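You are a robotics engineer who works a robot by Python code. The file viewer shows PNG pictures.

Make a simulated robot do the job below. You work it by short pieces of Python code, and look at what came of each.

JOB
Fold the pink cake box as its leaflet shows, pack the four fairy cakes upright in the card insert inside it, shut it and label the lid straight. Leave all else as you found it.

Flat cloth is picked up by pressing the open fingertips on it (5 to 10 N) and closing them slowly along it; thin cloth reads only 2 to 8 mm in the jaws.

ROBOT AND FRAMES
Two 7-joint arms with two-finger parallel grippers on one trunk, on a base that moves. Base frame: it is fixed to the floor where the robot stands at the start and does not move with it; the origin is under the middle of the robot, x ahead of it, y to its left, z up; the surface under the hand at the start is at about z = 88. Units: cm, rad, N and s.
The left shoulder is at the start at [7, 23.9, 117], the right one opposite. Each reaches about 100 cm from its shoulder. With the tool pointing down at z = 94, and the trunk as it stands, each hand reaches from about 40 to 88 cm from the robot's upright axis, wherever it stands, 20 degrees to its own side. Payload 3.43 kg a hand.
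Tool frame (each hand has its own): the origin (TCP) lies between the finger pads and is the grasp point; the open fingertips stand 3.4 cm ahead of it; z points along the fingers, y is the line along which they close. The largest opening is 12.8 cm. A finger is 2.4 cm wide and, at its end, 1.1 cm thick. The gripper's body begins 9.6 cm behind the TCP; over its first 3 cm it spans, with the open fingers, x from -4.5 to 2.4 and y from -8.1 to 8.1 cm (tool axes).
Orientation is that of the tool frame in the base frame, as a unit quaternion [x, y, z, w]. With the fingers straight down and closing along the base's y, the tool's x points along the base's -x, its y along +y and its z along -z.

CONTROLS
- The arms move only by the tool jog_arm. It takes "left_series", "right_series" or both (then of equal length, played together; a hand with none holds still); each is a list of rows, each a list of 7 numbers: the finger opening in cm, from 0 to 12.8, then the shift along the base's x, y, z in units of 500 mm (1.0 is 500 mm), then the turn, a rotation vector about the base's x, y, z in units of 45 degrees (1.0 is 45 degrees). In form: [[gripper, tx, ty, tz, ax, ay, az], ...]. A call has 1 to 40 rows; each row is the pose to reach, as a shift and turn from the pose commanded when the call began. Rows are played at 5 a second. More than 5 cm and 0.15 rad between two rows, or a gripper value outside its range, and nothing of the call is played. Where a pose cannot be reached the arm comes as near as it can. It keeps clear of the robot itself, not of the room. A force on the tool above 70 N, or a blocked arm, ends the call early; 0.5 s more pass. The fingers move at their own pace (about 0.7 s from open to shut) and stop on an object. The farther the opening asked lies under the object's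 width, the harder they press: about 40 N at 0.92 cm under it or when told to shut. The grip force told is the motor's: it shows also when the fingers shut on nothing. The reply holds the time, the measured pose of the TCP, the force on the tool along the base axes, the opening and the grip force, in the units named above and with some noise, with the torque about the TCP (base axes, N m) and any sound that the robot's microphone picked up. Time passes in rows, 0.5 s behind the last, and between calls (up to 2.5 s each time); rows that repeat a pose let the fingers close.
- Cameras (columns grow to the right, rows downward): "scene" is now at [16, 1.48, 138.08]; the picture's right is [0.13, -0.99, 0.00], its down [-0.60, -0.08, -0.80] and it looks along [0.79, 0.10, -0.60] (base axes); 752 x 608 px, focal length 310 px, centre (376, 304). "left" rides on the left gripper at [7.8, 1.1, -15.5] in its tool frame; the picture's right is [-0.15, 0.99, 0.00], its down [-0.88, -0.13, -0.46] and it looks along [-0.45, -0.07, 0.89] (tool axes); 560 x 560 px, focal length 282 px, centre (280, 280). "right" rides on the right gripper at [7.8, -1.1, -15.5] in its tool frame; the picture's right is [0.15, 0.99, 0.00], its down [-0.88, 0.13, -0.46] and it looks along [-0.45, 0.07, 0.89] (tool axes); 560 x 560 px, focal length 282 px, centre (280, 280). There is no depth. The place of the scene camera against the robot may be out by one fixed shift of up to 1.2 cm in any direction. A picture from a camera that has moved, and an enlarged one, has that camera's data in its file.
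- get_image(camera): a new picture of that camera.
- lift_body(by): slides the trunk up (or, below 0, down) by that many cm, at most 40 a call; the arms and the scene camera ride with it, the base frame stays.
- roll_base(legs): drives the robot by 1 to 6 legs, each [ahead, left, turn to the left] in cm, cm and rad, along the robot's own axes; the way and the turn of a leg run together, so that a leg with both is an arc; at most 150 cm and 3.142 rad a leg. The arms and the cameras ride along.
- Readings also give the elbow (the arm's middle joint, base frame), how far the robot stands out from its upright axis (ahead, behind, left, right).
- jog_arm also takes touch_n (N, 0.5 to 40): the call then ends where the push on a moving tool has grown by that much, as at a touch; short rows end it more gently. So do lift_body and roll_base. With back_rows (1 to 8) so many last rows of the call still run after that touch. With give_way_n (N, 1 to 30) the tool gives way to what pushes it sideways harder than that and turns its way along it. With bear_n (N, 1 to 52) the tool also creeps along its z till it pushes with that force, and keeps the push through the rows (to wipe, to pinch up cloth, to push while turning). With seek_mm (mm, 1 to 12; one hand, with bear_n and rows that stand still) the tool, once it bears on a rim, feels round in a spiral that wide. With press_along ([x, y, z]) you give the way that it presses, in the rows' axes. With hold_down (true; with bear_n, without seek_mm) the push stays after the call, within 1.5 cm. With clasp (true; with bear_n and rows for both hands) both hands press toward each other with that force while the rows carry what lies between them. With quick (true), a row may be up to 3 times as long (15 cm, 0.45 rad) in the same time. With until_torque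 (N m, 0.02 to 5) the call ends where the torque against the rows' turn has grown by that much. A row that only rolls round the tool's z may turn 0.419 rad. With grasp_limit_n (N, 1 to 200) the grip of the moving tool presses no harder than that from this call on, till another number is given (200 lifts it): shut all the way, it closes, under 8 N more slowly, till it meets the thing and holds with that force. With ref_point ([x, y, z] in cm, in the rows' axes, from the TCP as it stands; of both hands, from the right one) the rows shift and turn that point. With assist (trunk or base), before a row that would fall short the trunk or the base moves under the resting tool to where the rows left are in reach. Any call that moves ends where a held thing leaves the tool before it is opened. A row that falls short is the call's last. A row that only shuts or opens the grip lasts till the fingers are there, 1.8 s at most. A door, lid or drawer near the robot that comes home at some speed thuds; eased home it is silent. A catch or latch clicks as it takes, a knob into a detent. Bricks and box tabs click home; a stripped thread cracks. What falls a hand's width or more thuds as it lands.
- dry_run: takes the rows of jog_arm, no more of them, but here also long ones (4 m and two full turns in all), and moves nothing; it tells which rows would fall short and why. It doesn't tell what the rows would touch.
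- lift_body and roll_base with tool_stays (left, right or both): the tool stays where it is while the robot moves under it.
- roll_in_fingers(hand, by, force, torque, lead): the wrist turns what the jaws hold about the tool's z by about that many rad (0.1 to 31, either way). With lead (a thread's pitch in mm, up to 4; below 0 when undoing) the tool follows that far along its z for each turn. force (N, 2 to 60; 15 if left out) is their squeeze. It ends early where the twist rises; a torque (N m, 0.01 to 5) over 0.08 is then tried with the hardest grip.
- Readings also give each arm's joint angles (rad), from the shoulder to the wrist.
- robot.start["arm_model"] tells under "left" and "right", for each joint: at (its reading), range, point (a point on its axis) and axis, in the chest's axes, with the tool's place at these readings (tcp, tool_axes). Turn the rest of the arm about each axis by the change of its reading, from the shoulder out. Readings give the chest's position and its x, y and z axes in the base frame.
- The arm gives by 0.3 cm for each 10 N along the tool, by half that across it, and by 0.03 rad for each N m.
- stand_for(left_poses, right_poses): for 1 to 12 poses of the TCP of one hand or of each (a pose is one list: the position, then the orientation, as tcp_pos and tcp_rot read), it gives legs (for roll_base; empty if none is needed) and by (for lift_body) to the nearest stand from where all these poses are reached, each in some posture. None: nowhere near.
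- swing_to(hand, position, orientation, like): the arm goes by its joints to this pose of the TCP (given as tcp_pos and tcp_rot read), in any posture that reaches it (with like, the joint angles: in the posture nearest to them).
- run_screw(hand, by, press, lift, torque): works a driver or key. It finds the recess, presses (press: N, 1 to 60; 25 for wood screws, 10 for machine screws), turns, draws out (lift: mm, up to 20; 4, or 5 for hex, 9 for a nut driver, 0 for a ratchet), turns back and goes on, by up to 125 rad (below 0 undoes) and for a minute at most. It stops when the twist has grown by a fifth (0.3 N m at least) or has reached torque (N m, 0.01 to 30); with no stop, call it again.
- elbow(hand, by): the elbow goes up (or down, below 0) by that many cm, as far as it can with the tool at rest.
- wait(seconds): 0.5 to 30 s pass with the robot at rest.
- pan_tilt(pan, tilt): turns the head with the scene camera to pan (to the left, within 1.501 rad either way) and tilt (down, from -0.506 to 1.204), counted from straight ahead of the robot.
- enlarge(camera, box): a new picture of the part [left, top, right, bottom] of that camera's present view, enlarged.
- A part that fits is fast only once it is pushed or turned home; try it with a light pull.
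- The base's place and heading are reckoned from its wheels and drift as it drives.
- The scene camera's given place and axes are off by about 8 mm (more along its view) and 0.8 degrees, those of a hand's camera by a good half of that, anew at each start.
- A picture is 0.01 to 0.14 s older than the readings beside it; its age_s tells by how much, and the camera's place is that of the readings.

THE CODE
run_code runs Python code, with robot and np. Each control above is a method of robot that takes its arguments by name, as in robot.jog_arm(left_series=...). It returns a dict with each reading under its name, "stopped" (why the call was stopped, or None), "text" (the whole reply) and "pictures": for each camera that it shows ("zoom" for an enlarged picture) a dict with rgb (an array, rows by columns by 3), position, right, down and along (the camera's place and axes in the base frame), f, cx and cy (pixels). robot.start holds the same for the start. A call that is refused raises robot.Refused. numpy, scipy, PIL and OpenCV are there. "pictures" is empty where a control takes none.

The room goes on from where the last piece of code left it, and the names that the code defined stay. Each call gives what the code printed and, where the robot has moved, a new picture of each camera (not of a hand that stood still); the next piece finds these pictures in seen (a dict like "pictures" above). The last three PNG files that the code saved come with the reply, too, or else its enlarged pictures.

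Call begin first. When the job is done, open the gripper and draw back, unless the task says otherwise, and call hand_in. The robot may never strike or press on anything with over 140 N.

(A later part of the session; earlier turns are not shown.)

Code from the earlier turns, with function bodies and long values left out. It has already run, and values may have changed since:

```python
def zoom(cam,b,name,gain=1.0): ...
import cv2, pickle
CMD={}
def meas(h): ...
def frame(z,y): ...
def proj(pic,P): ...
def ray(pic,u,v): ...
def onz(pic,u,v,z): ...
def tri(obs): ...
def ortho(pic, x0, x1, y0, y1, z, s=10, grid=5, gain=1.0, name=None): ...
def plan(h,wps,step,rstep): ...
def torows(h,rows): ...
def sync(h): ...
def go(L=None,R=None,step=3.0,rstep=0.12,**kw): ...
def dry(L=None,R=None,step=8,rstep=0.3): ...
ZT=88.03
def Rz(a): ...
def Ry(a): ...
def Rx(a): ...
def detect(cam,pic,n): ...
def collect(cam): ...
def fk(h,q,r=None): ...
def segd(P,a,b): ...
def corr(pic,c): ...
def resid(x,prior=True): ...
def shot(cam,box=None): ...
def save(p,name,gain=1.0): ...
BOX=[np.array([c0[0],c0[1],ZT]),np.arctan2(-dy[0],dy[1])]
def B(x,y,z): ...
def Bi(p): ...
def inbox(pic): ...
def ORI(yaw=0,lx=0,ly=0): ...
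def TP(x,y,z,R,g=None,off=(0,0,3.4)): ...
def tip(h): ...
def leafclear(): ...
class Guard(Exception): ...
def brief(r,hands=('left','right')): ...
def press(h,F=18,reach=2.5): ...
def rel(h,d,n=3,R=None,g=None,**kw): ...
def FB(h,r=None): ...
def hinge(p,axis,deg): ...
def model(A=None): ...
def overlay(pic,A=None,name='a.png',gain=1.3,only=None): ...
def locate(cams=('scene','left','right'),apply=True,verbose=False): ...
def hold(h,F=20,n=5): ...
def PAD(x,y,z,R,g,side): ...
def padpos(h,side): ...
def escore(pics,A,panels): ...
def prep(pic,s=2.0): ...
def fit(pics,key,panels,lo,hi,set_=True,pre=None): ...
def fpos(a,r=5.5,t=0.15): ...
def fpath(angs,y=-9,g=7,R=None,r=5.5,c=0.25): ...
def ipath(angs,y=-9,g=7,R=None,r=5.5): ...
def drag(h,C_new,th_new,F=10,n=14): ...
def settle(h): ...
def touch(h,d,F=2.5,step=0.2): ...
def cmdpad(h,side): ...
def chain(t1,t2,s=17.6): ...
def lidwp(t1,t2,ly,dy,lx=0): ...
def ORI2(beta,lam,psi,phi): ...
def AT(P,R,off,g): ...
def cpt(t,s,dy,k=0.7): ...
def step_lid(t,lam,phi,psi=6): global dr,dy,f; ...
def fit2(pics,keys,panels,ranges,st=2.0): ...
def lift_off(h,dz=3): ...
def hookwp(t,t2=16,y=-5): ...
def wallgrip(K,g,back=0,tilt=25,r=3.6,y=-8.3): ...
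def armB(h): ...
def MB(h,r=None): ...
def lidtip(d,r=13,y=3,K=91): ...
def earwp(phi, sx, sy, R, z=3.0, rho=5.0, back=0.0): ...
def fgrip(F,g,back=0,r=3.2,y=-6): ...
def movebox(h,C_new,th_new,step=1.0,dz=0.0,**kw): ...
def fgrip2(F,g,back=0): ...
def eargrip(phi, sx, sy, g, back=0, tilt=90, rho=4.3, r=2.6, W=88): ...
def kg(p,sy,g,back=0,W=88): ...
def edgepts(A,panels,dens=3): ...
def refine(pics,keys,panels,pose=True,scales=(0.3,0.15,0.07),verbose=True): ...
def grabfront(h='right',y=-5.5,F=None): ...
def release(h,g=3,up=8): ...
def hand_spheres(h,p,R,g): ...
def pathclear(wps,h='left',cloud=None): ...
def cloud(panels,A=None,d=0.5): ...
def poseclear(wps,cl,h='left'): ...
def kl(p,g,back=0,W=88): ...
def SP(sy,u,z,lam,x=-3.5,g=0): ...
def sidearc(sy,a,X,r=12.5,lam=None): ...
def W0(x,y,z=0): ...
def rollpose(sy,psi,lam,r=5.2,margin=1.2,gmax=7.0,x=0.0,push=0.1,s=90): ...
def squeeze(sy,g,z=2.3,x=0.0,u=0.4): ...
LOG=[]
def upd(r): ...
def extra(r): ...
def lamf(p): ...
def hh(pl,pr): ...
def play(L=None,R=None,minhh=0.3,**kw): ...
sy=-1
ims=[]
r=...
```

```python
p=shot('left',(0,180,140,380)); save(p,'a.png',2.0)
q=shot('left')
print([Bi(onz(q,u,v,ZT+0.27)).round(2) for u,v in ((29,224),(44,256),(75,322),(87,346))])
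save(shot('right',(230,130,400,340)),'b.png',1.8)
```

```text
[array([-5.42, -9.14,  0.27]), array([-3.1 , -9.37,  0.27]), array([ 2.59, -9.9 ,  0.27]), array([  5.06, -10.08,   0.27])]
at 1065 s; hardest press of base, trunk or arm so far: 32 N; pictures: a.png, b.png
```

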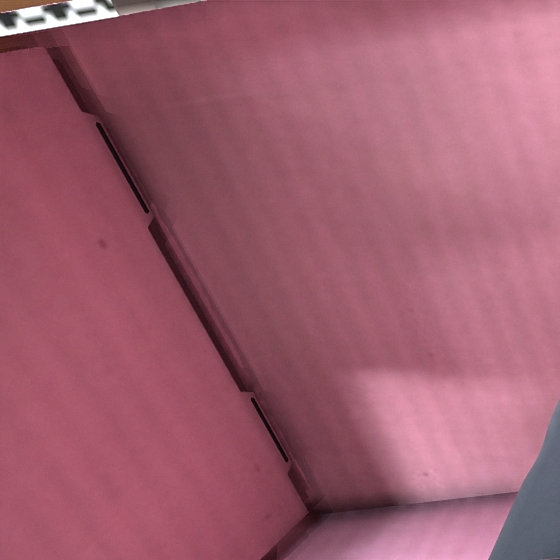

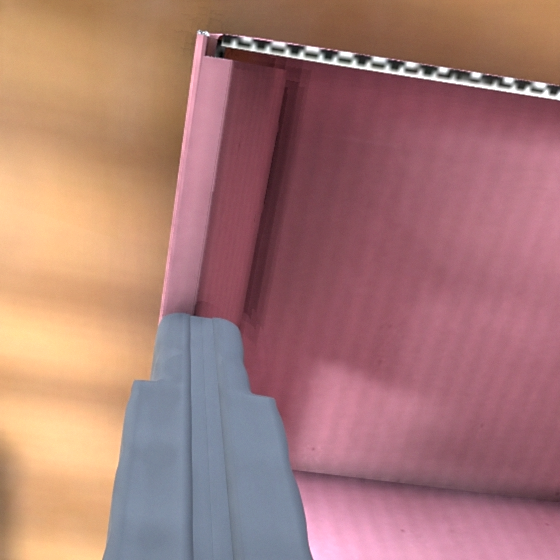

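```python
print([Bi(onz(p,u,v,ZT+0.27)).round(2) for u,v in ((101,122),(151,212),(256,397),(290,462),(315,512))])
q=shot('right',(230,130,400,340))
print([Bi(onz(q,u,v,ZT+0.4)).round(2) for u,v in ((285,75),(243,315))],[Bi(onz(q,u,v,ZT+7.4)).round(2) for u,v in ((197,32),(232,60),(161,315),(197,312))])
print(tri([(p,48,47),(q,286,70)])[1],Bi(tri([(p,48,47),(q,286,70)])[0]))
```

```text
[array([-5.38, -8.65,  0.27]), array([-3.02, -8.65,  0.27]), array([ 2.76, -8.58,  0.27]), array([ 5.15, -8.64,  0.27]), array([ 7.15, -8.72,  0.27])]
[array([-7.09, -8.8 ,  0.4 ]), array([ 0.99, -8.68,  0.4 ])] [array([ -7.92, -11.82,   7.4 ]), array([ -7.47, -10.94,   7.4 ]), array([ -1.13, -11.74,   7.4 ]), array([ -1.35, -10.81,   7.4 ])]
[0.01 0.01] [-7.21848829 -8.79960917  0.39349332]
at 1065 s; hardest press of base, trunk or arm so far: 32 N; pictures: 1441_zoom.png
```

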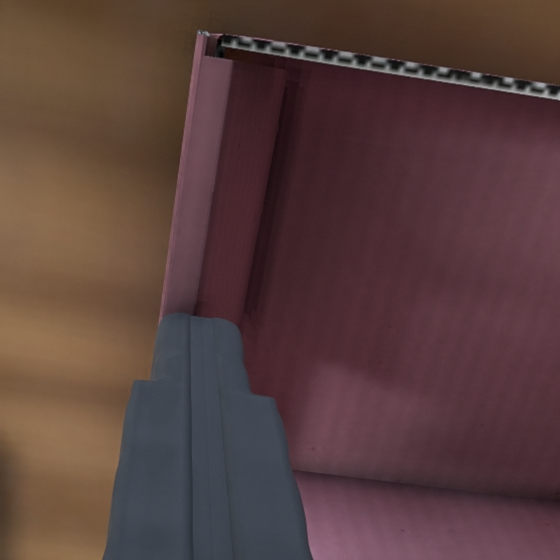

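```python
r=upd(robot.wait(seconds=8))
r=go(R=[squeeze(sy,0,u=1.0,z=7.4),squeeze(sy,0,u=1.0,z=8.8),squeeze(sy,5,u=1.2,z=8.8),squeeze(sy,5,u=1.2,z=8.8),squeeze(sy,5,u=1.2,z=8.8)],quiet=True)
r=go(R=[squeeze(sy,4.8,u=1.2,z=3.0)],step=1.5,touch_n=10)
for g,u in ((3.6,.9),(2.8,.8),(2.2,.8),(1.8,.75),(1.5,.65),(1.1,.55),(.75,.5),(.4,.45),(.2,.45)):
    r=go(R=[squeeze(sy,g,u=u,z=2.9)]*4,grasp_limit_n=22,quiet=True)
    print(g,u,tip('right'),r['right_opening'],r['right_grasp_force'],FB('right'),FB('left'))
save(shot('left',(0,180,140,380)),'a.png',2.0)
```

```text
right tip [ -0.18 -10.48   2.98] z [ 0.    0.01 -1.  ] y [0.   1.   0.01] F [-0.3 -0.4  0.8] open 4.88 grip 0.1 q [ 1.4  0.6 -1.8  1.8 -1.8  1.3 -1.9] 
3.6 0.9 [ -0.13 -10.75   2.88] 3.57 0.0 [-0.3  0.  -0.2] [-2.6  1.9 25.9]
2.8 0.8 [ -0.07 -10.78   2.79] 2.79 0.0 [ 0.9  0.1 -0.4] [-1.6  1.3 26. ]
2.2 0.8 [ -0.12 -10.72   2.91] 2.23 0.9 [ 1.9  2.  -0.7] [-1.4  0.3 26.4]
1.8 0.75 [ -0.08 -10.73   2.87] 1.88 3.4 [-0.3  4.2  1.5] [-1.7 -0.8 25.9]
1.5 0.65 [ -0.16 -10.88   2.88] 1.71 7.9 [1.2 6.2 1.1] [-0.9 -1.3 25.6]
1.1 0.55 [ -0.2  -10.82   2.88] 1.48 14.9 [0.5 5.9 0.4] [-2.4  0.1 25.7]
0.75 0.5 [ -0.1  -10.96   3.01] 1.26 18.7 [ 0.1  3.7 -0.1] [-2.1  0.5 25.1]
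0.4 0.45 [ -0.12 -11.12   2.94] 0.94 19.8 [-0.1  2.2  3.2] [-1.   0.9 26. ]
0.2 0.45 [ -0.12 -11.13   2.94] 0.93 18.9 [-1.3  1.6  1.8] [-1.4  0.6 25.3]
at 1087 s; hardest press of base, trunk or arm so far: 32 N; pictures: scene, right, a.png
```

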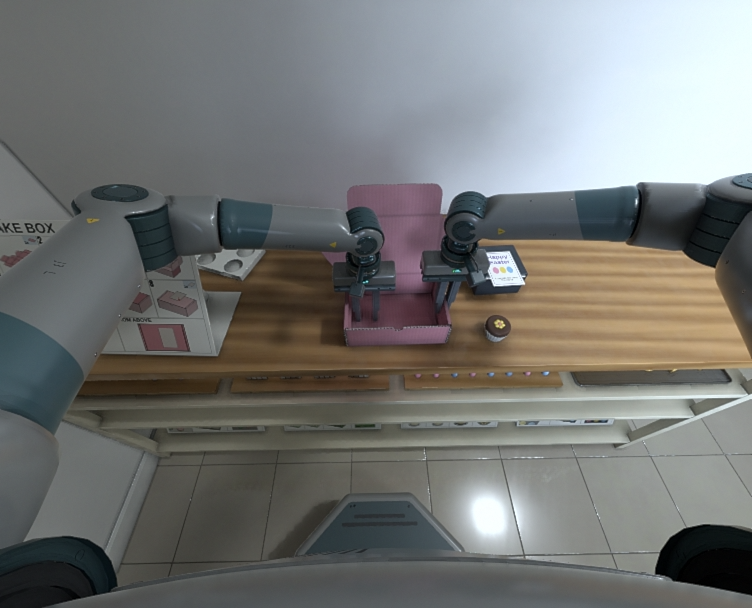

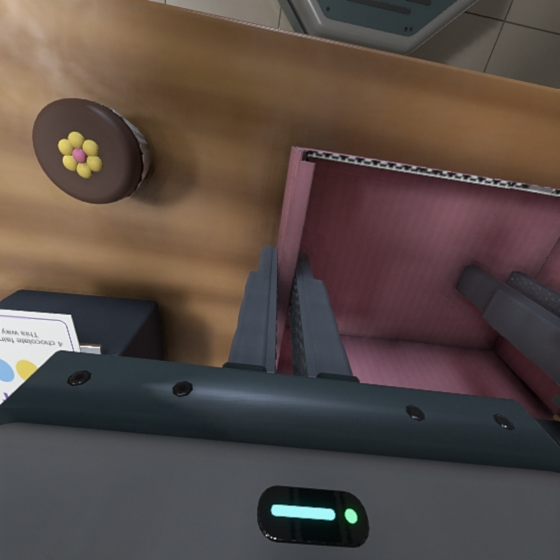

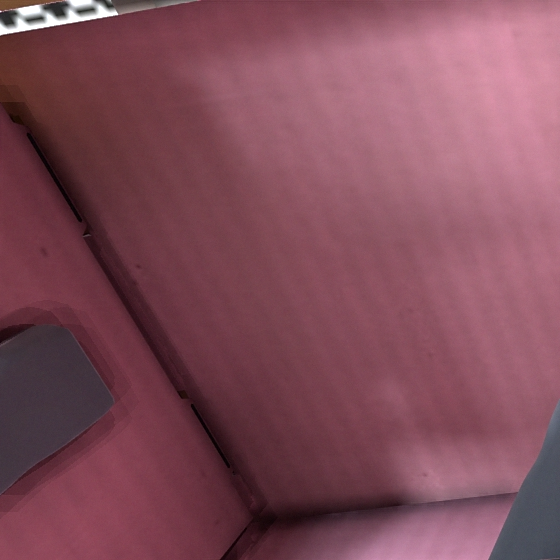

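```python
ims=[]
r=go(R=[squeeze(sy,0,u=.4,z=2.9)]*6,grasp_limit_n=30,quiet=True); print(tip('right'),r['right_opening'],r['right_grasp_force'],FB('right'))
ims.append(shot('left',(0,200,140,340))['rgb'])
for z in (2.5,2.1):
    r=go(R=[squeeze(sy,0,u=.4,z=z)]*4,quiet=True)
    print(z,tip('right'),r['right_opening'],r['right_grasp_force'],FB('right'),FB('left'))
r=upd(robot.wait(seconds=8)); print(extra(r))
ims.append(shot('left',(0,200,140,340))['rgb'])
r=go(R=[squeeze(sy,0,u=.4,z=2.7)]*2+[squeeze(sy,1.4,u=.4,z=2.8)]*4,quiet=True); print(tip('right'),r['right_opening'],r['right_grasp_force'],FB('right'))
ims.append(shot('left',(0,200,140,340))['rgb'])
save(np.concatenate(ims,1),'a.png',2.0)
```

```text
[ -0.11 -11.17   2.93] 0.82 40.0 [-2.4  3.6  2. ]
2.5 [ -0.1  -11.18   2.93] 0.82 39.4 [-3.5  3.4  9.5] [ 0.4 -0.3 24.4]
2.1 [ -0.1  -11.17   2.93] 0.82 39.8 [-3.5  1.5 18.7] [ 1.4 -1.1 24. ]
[]
[ -0.08 -11.26   2.89] 1.5 0.2 [-0.4  1.3  0.1]
at 1100 s; hardest press of base, trunk or arm so far: 32 N; pictures: scene, right, a.png
```

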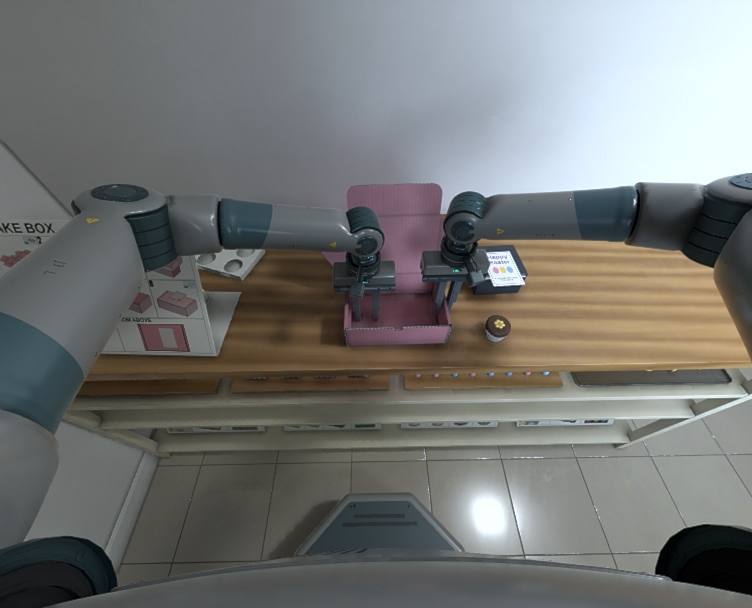

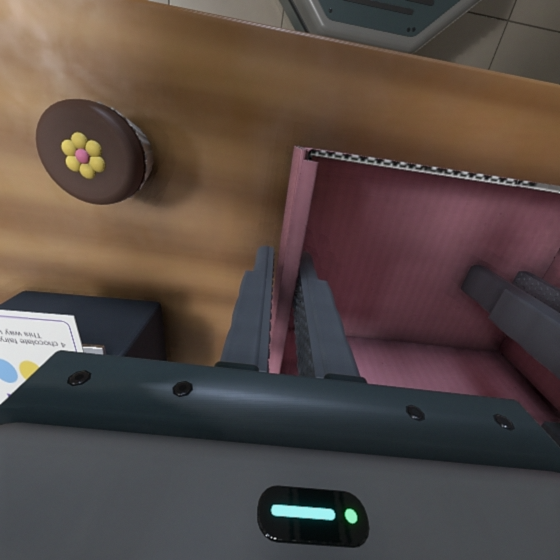

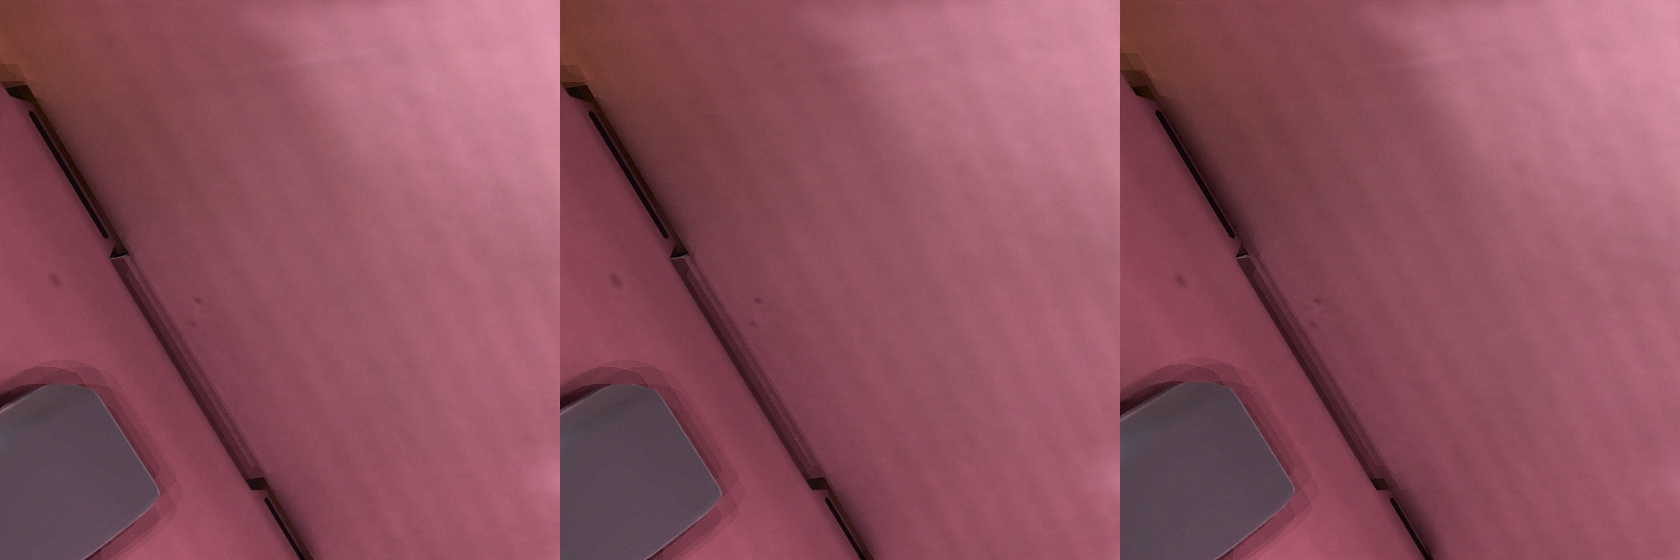

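```python
r=go(R=[squeeze(sy,2,u=.45,z=2.9),squeeze(sy,2,u=.45,z=8.6),squeeze(sy,0,u=.7,z=8.6),squeeze(sy,0,u=.7,z=8.2)],quiet=True)
r=touch('right',[0,0,-1.5],F=5,step=.3); brief(r,['right'])
ims=[shot('left',(0,200,140,340))['rgb']]
for z in (7.2,6.9,6.6):
    r=go(R=[squeeze(sy,0,u=.7,z=z)]*4,quiet=True)
    print(z,tip('right'),FB('right'),FB('left'))
    if FB('right')[2]>20: break
ims.append(shot('left',(0,200,140,340))['rgb'])
save(np.concatenate(ims,1),'a.png',2.0)
```

```text
| stopped in row 4 (right hand): touch
right tip [ -0.11 -10.93   7.68] z [-0.  0. -1.] y [0.01 1.   0.  ] F [0.3 1.5 1.6] open 0.01 grip 7.3 q [ 1.5  0.6 -1.8  1.8 -1.7  1.4 -1.9] 
7.2 [ -0.1  -10.92   7.65] [-2.9  1.7 10.1] [ 0.5 -0.4 24.6]
6.9 [ -0.1  -10.92   7.64] [-4.5  1.  16.6] [ 0.5  0.  24.5]
  ! right off by 1.04 cm 0.010 rad
6.6 [ -0.1  -10.92   7.63] [-4.   0.6 23. ] [ 0.8 -0.7 24.1]
at 1105 s; hardest press of base, trunk or arm so far: 32 N; pictures: scene, right, a.png
```

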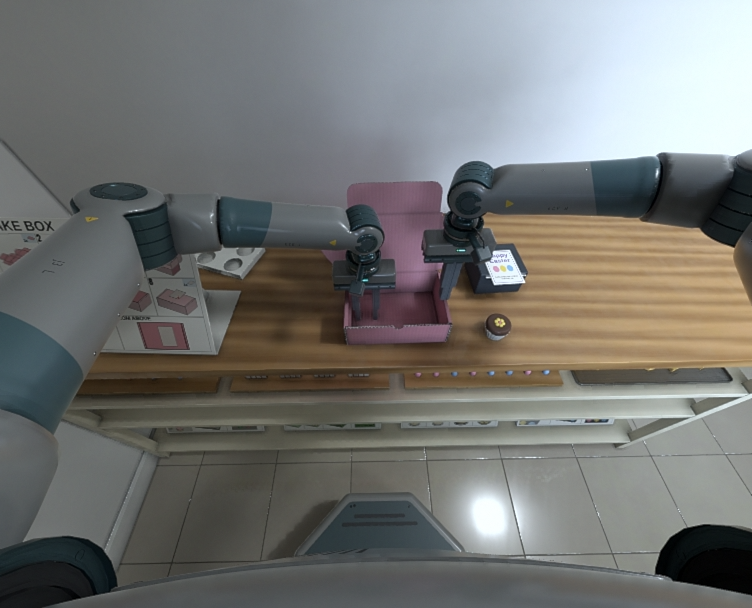

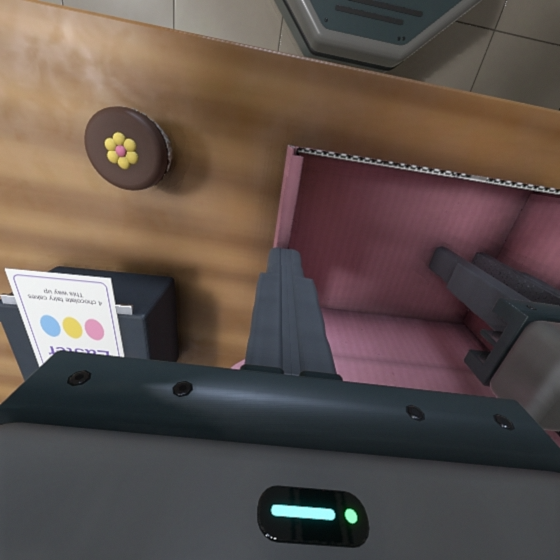

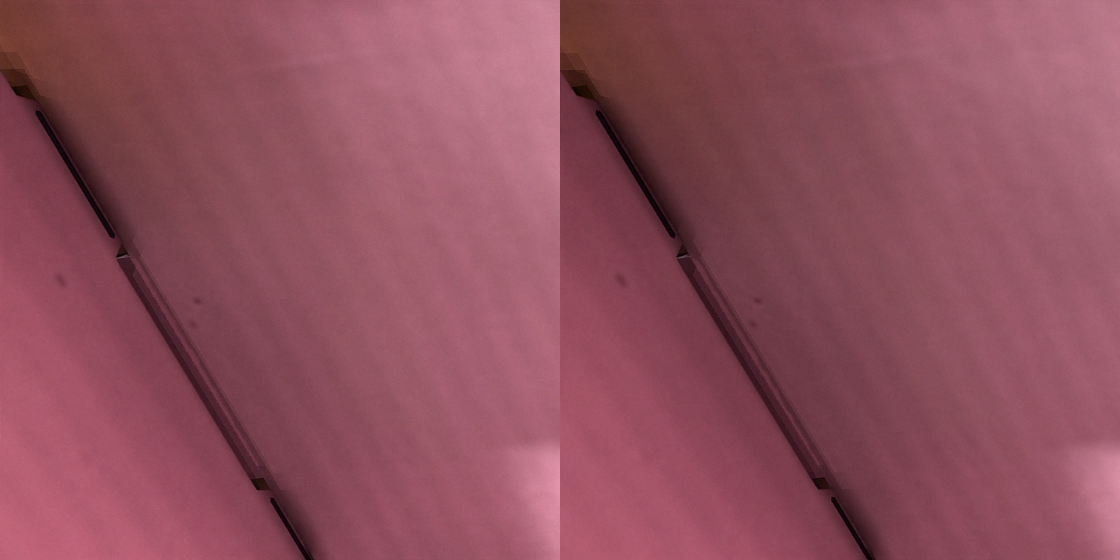

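```python
Rr=ORI(0,0,4)
r=go(R=[squeeze(sy,0,u=.7,z=7.8),squeeze(sy,0,u=.7,z=8.8),PAD(0,-9.6,8.8,Rr,4,1),PAD(0,-9.6,8.8,Rr,4,1),PAD(0,-9.6,8.8,Rr,4,1)],quiet=True)
r=go(R=[PAD(0,-9.6,1.9,Rr,4,1)],step=1.5,touch_n=8,quiet=True)
ims=[shot('left',(0,200,140,340))['rgb']]
for y,z in ((-10.4,1.9),(-10.7,1.9),(-10.95,1.85),(-11.15,1.7),(-11.25,1.4),(-11.3,1.1)):
    r=go(R=[PAD(0,y,z,Rr,4,1)]*4,quiet=True)
    print(y,z,(tip('right')+[0,2,0]).round(2),FB('right'),FB('left'))
    if z in (1.7,1.1): ims.append(shot('left',(0,200,140,340))['rgb'])
    if np.linalg.norm(FB('right'))>20: break
save(np.concatenate(ims,1),'a.png',2.0)
```

```text
-10.4 1.9 [  0.05 -10.34   2.13] [-0.4 -0.1  0.5] [-1.4  0.9 26.4]
-10.7 1.9 [  0.07 -10.7    2.16] [ 1.9  3.2 -1.5] [-1.6 -0.2 25. ]
-10.95 1.85 [  0.08 -10.73   2.15] [-0.   6.2  0.2] [-1.1 -1.3 25.3]
-11.15 1.7 [  0.19 -10.68   2.14] [2.  9.  0.3] [-2.3 -1.4 24.7]
-11.25 1.4 [  0.19 -10.7    2.13] [-1.4 10.1  7.7] [ 0.4 -3.5 24.7]
-11.3 1.1 [ -0.02 -10.67   1.74] [0.5 9.7 7. ] [-0.  -2.1 24.6]
at 1115 s; hardest press of base, trunk or arm so far: 32 N; pictures: scene, right, a.png
```

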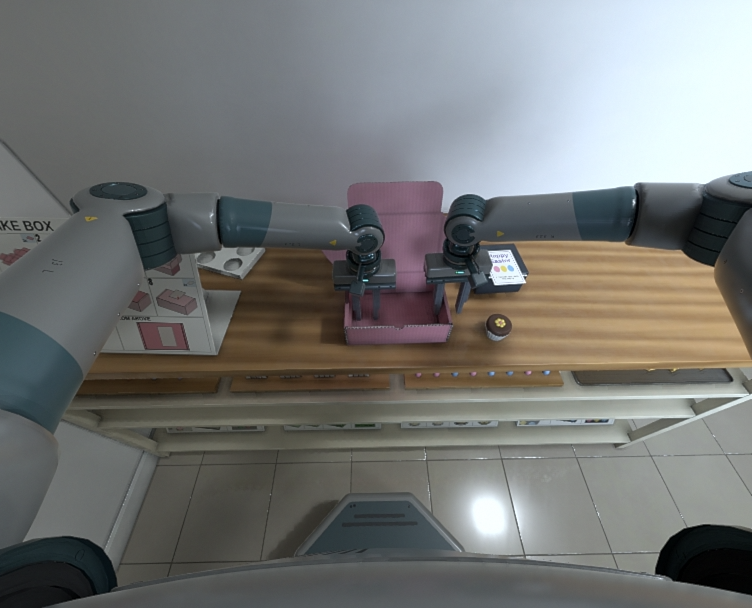

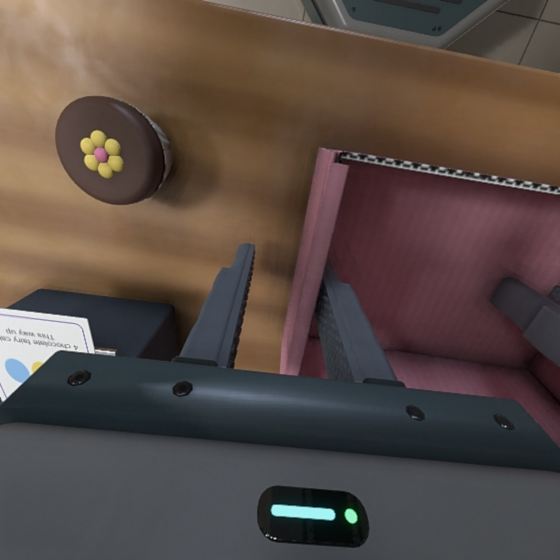

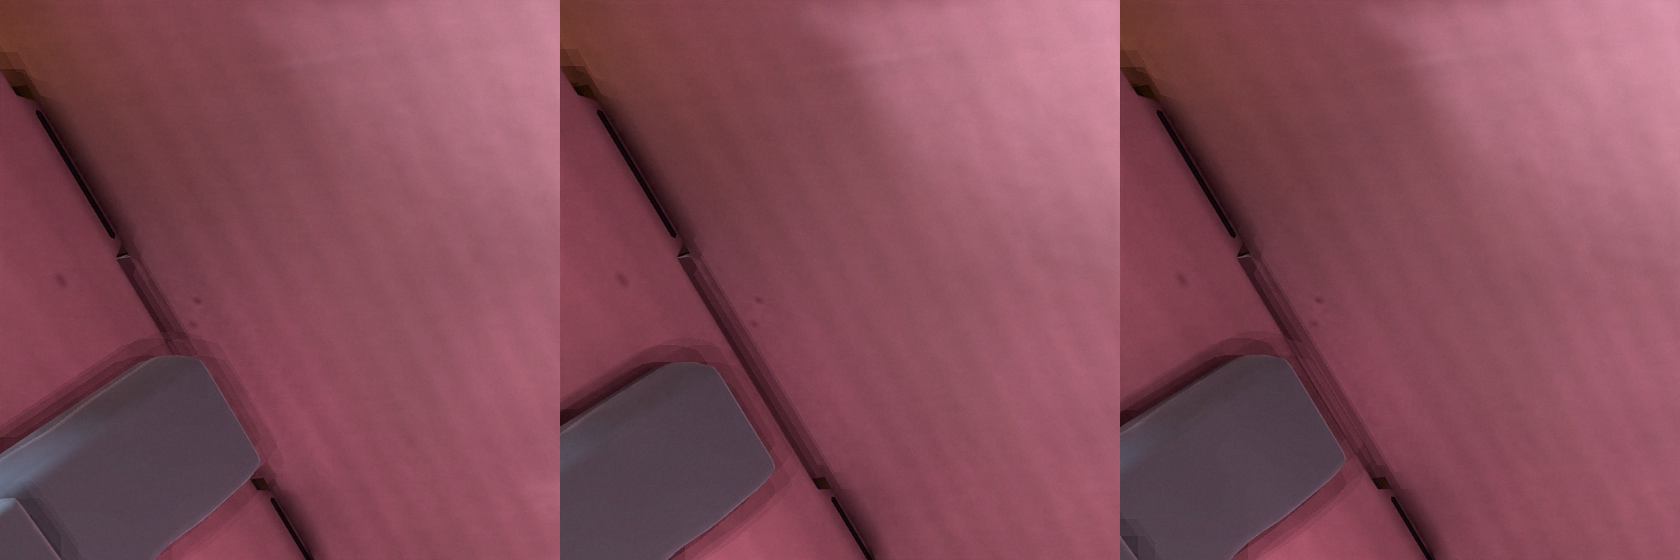

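```python
for i,t in enumerate(LOG):
    for l in t.split('\n'):
        if 'heard' in l: print(i,len(LOG),l, [x for x in t.split('\n') if x.startswith('t')][:1])
r=go(R=[PAD(0,-10.6,1.8,Rr,4,1),PAD(0,-9.6,1.9,Rr,4,1),PAD(0,-9.6,9.5,Rr,4,1),TP(0,-10,10,ORI(0),4)],quiet=True)
lift_off('left',3); go(L=[TP(0,7,10,ORI(0),3),TP(0,10,10,ORI(0),4)],quiet=True); settle('left'); settle('right')
def zoomat(cam,P,half):
    p=shot(cam); u,v=proj(p,B(*P))[0]; W=p['rgb'].shape[1]; H=p['rgb'].shape[0]
    u=np.clip(u,half,W-half); v=np.clip(v,half,H-half)
    return shot(cam,(u-half,v-half,u+half,v+half))
a=zoomat('left',(0,-10.8,0.5),65); b=zoomat('right',(0,10.8,0.5),65)
save(np.concatenate([a['rgb'],b['rgb']],1),'a.png',2.0)
```

```text
42 124 heard: click, click ['time: 986.5']
at 1123 s; hardest press of base, trunk or arm so far: 32 N; pictures: scene, right, left, a.png
```

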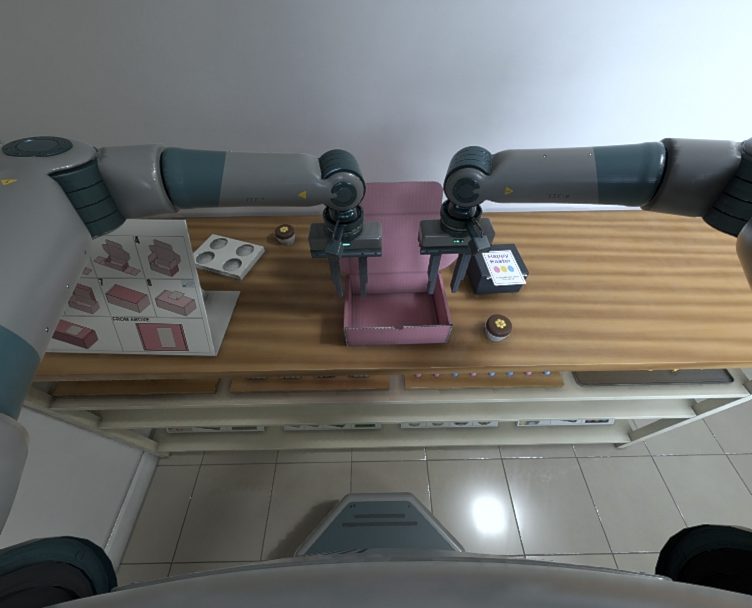

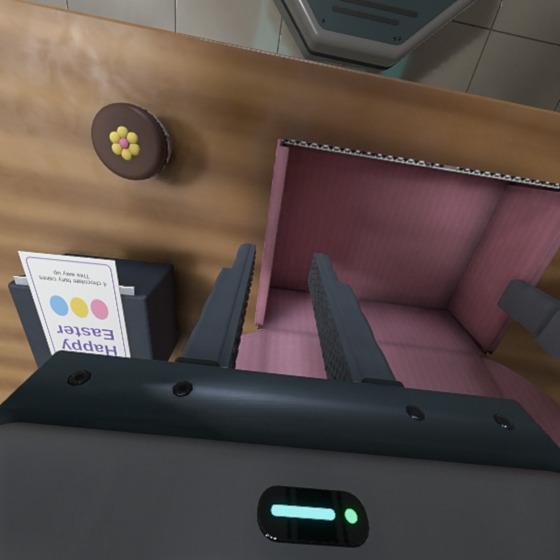

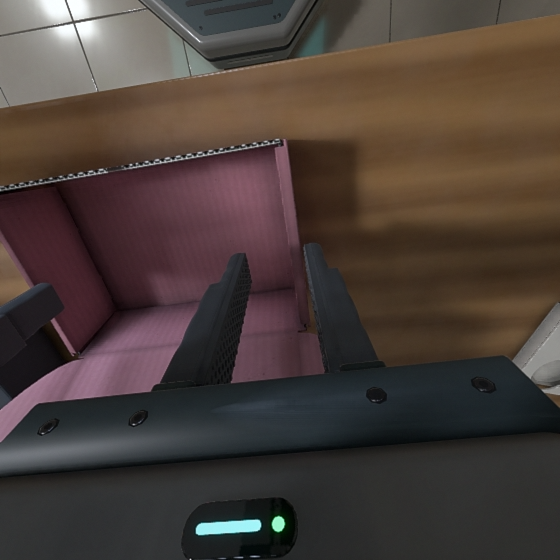

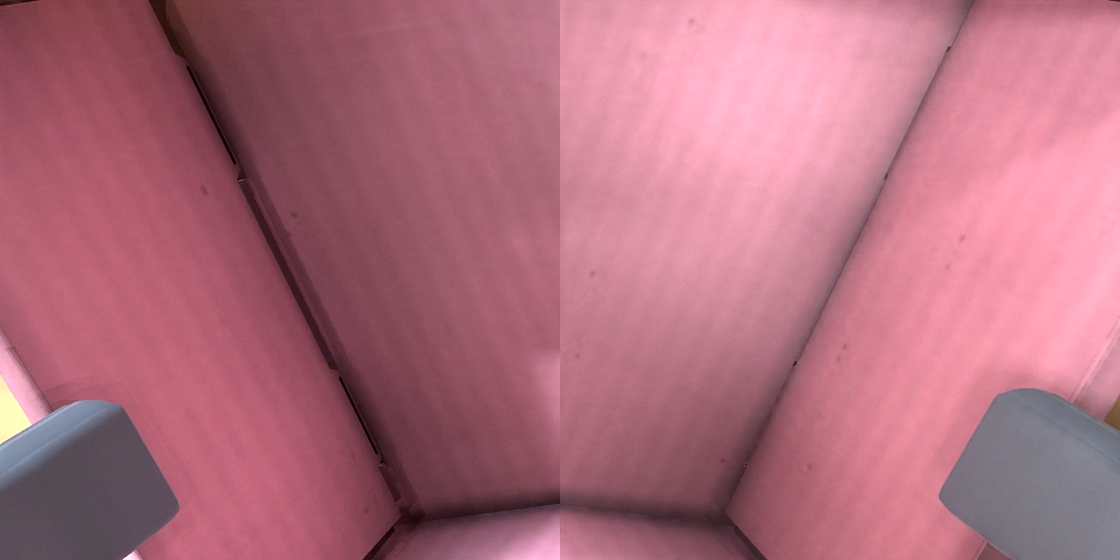

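```python
print('R tabs',[Bi(onz(a,u,v,ZT+0.25)).round(2) for u,v in ((184,56),(243,179),(338,370),(383,464))])
print('L line',[Bi(onz(b,u-560,v,ZT+0.25)).round(2) for u,v in ((948,50),(886,177),(795,364),(745,466))])
a2=zoomat('left',(-4,-10.8,0.5),22); a3=zoomat('left',(4,-10.8,0.5),22)
c=zoomat('right',(-7.3,-11.2,7.4),25); d=zoomat('right',(7.3,-11.2,7.4),25); e=zoomat('left',(-7.3,11.2,7.4),25); f_=zoomat('left',(7.3,11.2,7.4),25)
save(np.concatenate([a2['rgb'],a3['rgb']],1),'a.png',2.2)
save(np.concatenate([np.concatenate([c['rgb'],e['rgb']],1),np.concatenate([d['rgb'],f_['rgb']],1)],0),'b.png',1.6)
```

```text
R tabs [array([ -5.56, -10.7 ,   0.25]), array([ -2.59, -10.71,   0.25]), array([  2.62, -10.64,   0.25]), array([  5.49, -10.65,   0.25])]
L line [array([-5.69, 10.86,  0.25]), array([-2.65, 10.86,  0.25]), array([ 2.4 , 10.87,  0.25]), array([ 5.48, 10.87,  0.25])]
at 1123 s; hardest press of base, trunk or arm so far: 32 N; pictures: a.png, b.png
```

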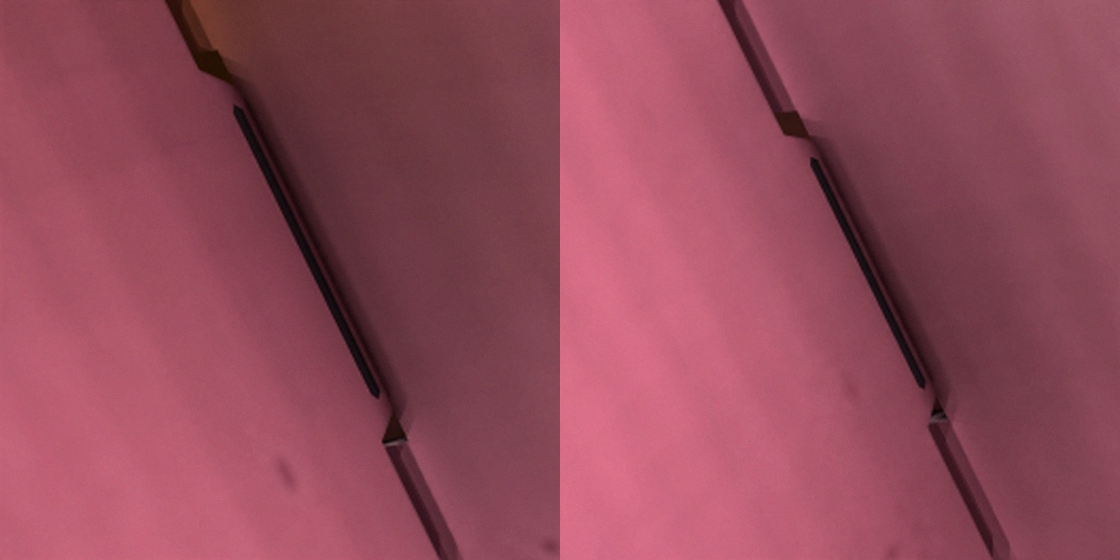

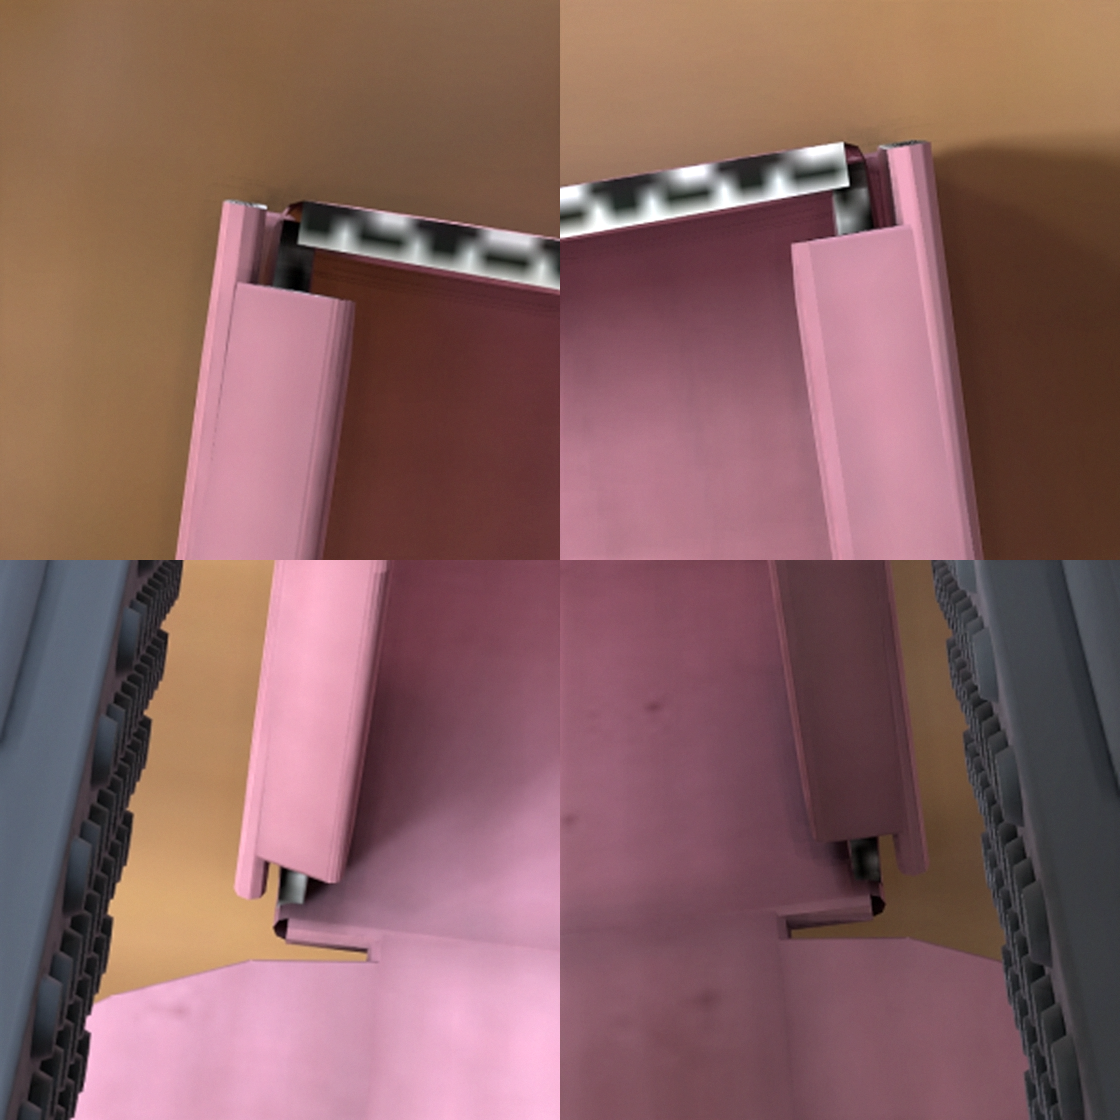

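```python
BOX[0]=B(-0.05,0.09,0)
go(L=[TP(0,13,12,ORI(0),4)],quiet=True)
r=go(R=[squeeze(sy,3,u=.4,z=9),squeeze(sy,3,u=.4,z=3.2)],step=1.5,touch_n=8,quiet=True); settle('right'); print(tip('right'))
r=go(R=[squeeze(sy,1.5,u=.4,z=3.0)]*3+[squeeze(sy,0.1,u=.4,z=3.0)]*6,grasp_limit_n=28,quiet=True); print(tip('right'),r['right_opening'],r['right_grasp_force'],FB('right'))
ims=[zoomat('left',(-4,-10.8,0.5),25)['rgb']]
for z in np.arange(2.6,0.4,-0.35):
    r=go(R=[squeeze(sy,0.1,u=.35,z=z)]*3,quiet=True) if z>1.5 else upd(robot.jog_arm(right_series=[[0.1,0,0,-.35/50,0,0,0]]*3))
    if z<=1.5: CMD['right'][0]=CMD['right'][0]+[0,0,-.35]; print(extra(r))
    print(round(z,2),tip('right'),r['right_opening'],r['right_grasp_force'],FB('right'))
    if FB('right')[2]>44 or 'click' in r['text'] or tip('right')[2]<2.4: break
ims.append(zoomat('left',(-4,-10.8,0.5),25)['rgb'])
save(np.concatenate(ims,1),'a.png',2.2)
```

```text
[ -0.15 -11.28   3.37]
[  0.02 -11.28   3.04] 0.88 27.5 [-0.7 -0.2 -0.4]
2.6 [ 1.000e-02 -1.128e+01  3.030e+00] 0.88 27.8 [-2.2 -0.8  8.4]
2.25 [ 1.000e-02 -1.128e+01  3.030e+00] 0.88 28.4 [-3.5 -2.4 18.4]
  ! right off by 1.13 cm 0.002 rad
1.9 [  0.02 -11.27   3.03] 0.88 27.7 [-4.2 -2.9 26.5]
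  | heard: click, click
  ! right off by 1.40 cm 0.002 rad
1.55 [ -0.06 -11.17   2.94] 0.88 23.9 [-5.6 -3.9 30.1]
at 1135 s; hardest press of base, trunk or arm so far: 32 N; pictures: scene, right, left, a.png
```

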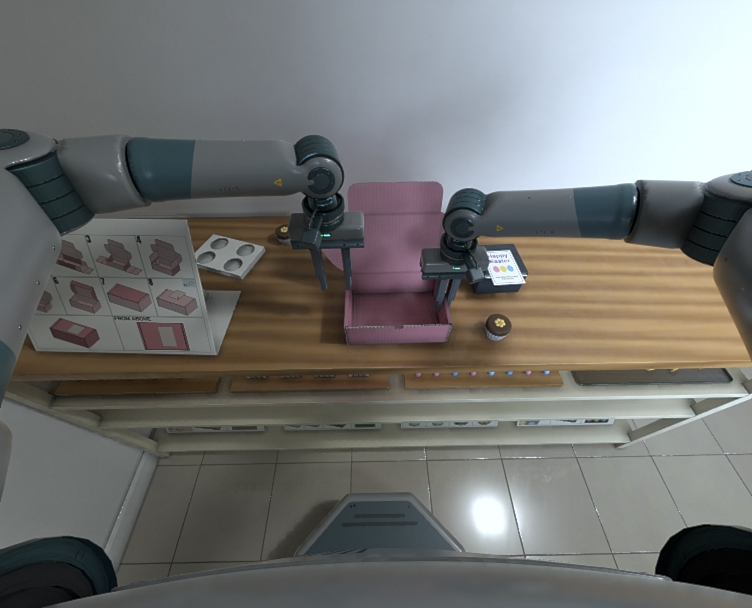

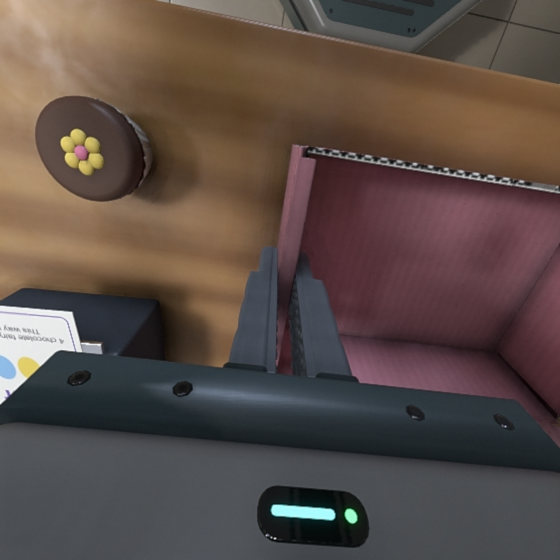

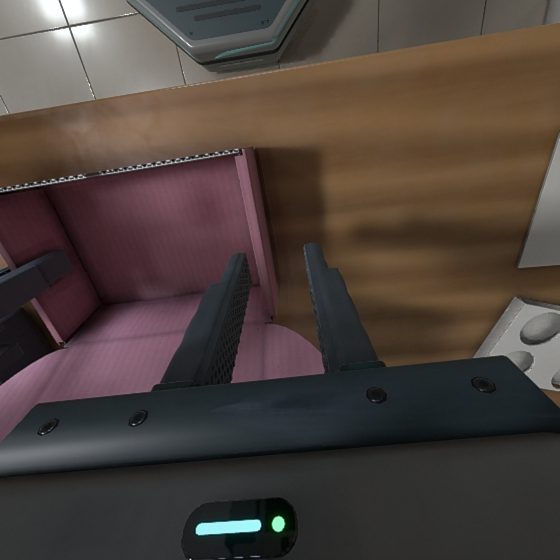

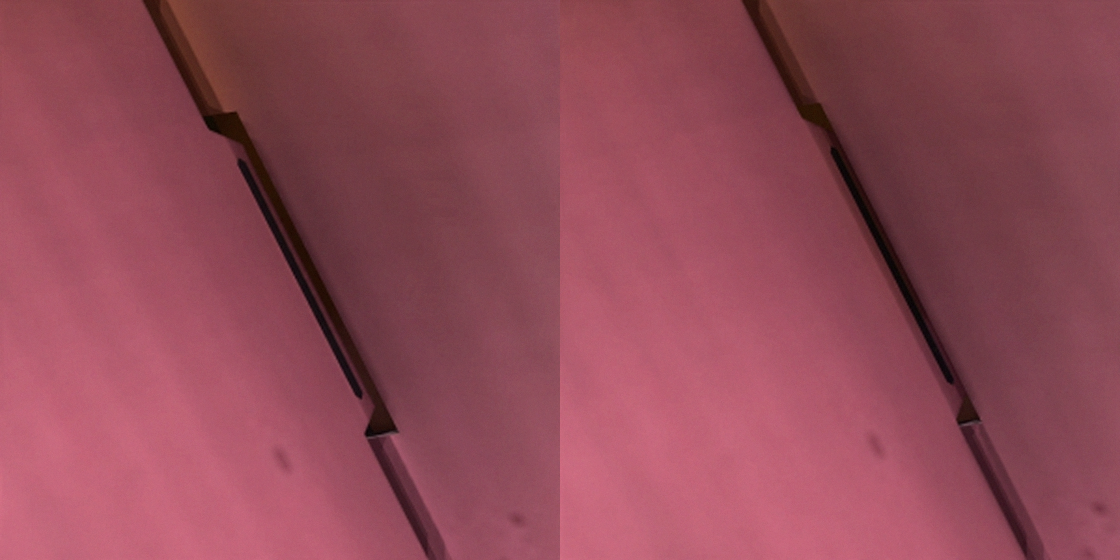

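```python
for i in range(2):
    r=upd(robot.jog_arm(right_series=[[0.1,0,0,-.3/50,0,0,0]]*3)); CMD['right'][0]=CMD['right'][0]+[0,0,-.3]
    print(extra(r),tip('right'),r['right_opening'],r['right_grasp_force'],FB('right'))
    if FB('right')[2]>42: break
ims=[zoomat('left',(-4,-10.8,0.5),25)['rgb']]
z=tip('right')[2]
r=go(R=[squeeze(sy,0.1,u=.35,z=z-.3),squeeze(sy,0.1,u=.35,z=z-.2),squeeze(sy,1.6,u=.35,z=z),squeeze(sy,2,u=.35,z=z),squeeze(sy,2,u=.35,z=8.6),squeeze(sy,0,u=.6,z=8.6),squeeze(sy,0,u=.6,z=8.2)],quiet=True)
r=touch('right',[0,0,-1.5],F=5,step=.3); brief(r,['right'])
for z in (7.1,6.8):
    r=go(R=[squeeze(sy,0,u=.6,z=z)]*5,quiet=True)
    print(z,tip('right'),FB('right'))
    if FB('right')[2]>20: break
r=upd(robot.wait(seconds=3)); print(extra(r))
r=go(R=[squeeze(sy,0,u=.6,z=8),squeeze(sy,3,u=.6,z=11)],quiet=True)
ims.append(zoomat('left',(-4,-10.8,0.5),25)['rgb']); ims.append(zoomat('left',(0,-10.8,0.5),65)['rgb'])
save(np.concatenate(ims,1),'a.png',2.2)
```

```text
[] [ -0.05 -11.17   2.93] 0.88 24.8 [-7.2 -4.4 34.7]
[] [  0.1  -11.23   2.79] 0.92 25.7 [-7.6 -4.1 36.3]
  | stopped in row 5 (right hand): touch
right tip [  0.1  -11.03   7.63] z [-0.    0.01 -1.  ] y [0.   1.   0.01] F [-0.1  0.6  0.7] open 0.01 grip 0.5 q [ 1.5  0.6 -1.8  1.8 -1.7  1.4 -1.9] 
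7.1 [  0.09 -11.04   7.6 ] [2.4 0.5 9.8]
6.8 [  0.17 -10.97   7.6 ] [ 2.3  0.7 16. ]
[]
at 1146 s; hardest press of base, trunk or arm so far: 32 N; pictures: scene, right, a.png
```

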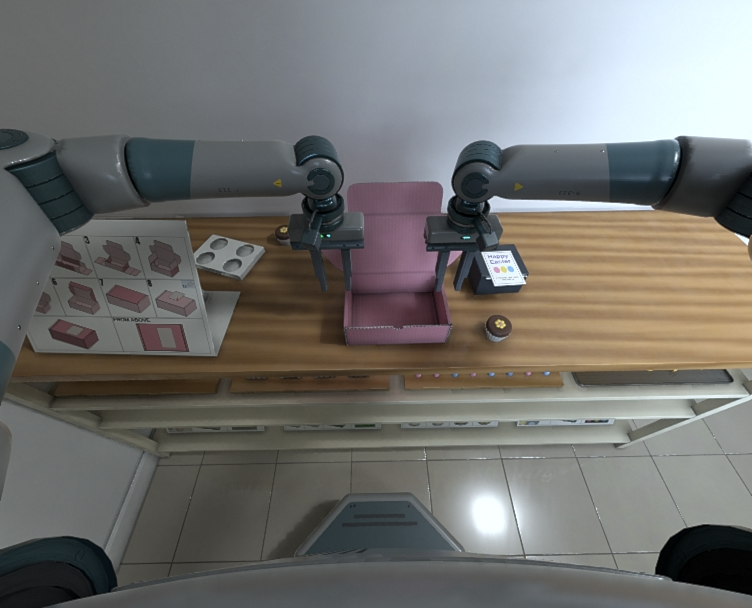

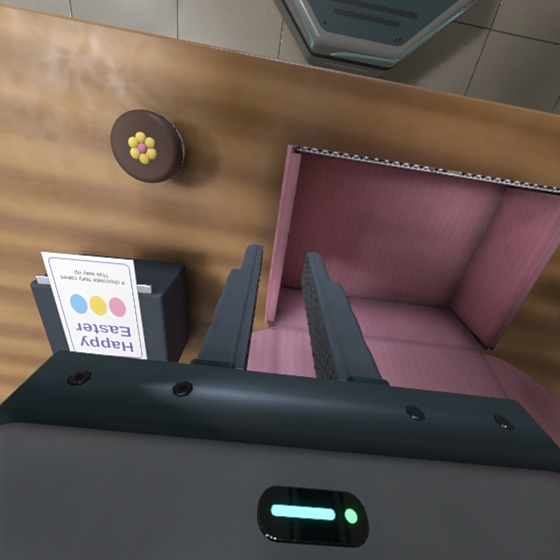

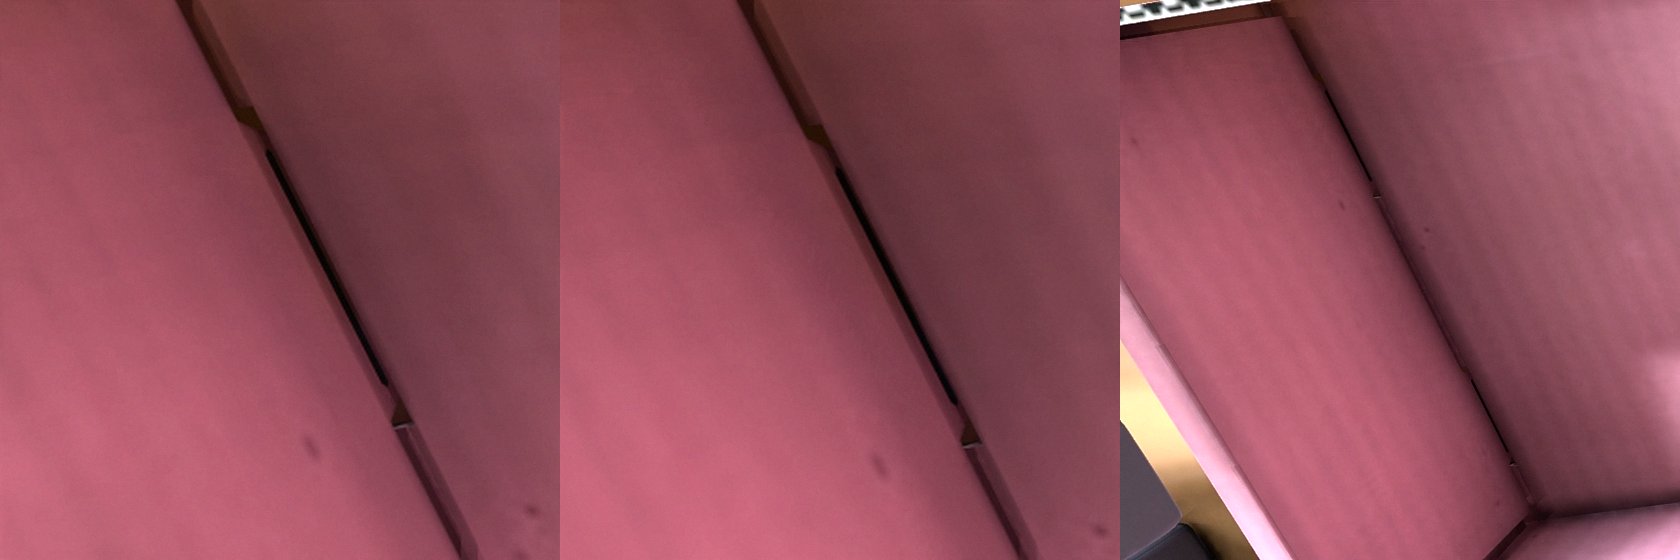

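```python
b1=zoomat('right',(-4,10.8,0.5),25); b2=zoomat('right',(4,10.8,0.5),25)
a1=zoomat('left',(-4,-10.8,0.5),25); a2=zoomat('left',(4,-10.8,0.5),25)
save(np.concatenate([np.concatenate([a1['rgb']*1.4,a2['rgb']*1.4],1),np.concatenate([b1['rgb'],b2['rgb']],1)],0),'a.png',1.5)
save(zoomat('scene',(-7.7,0,2),62),'b.png',1.6)
```

```text
at 1146 s; hardest press of base, trunk or arm so far: 32 N; pictures: a.png, b.png
```

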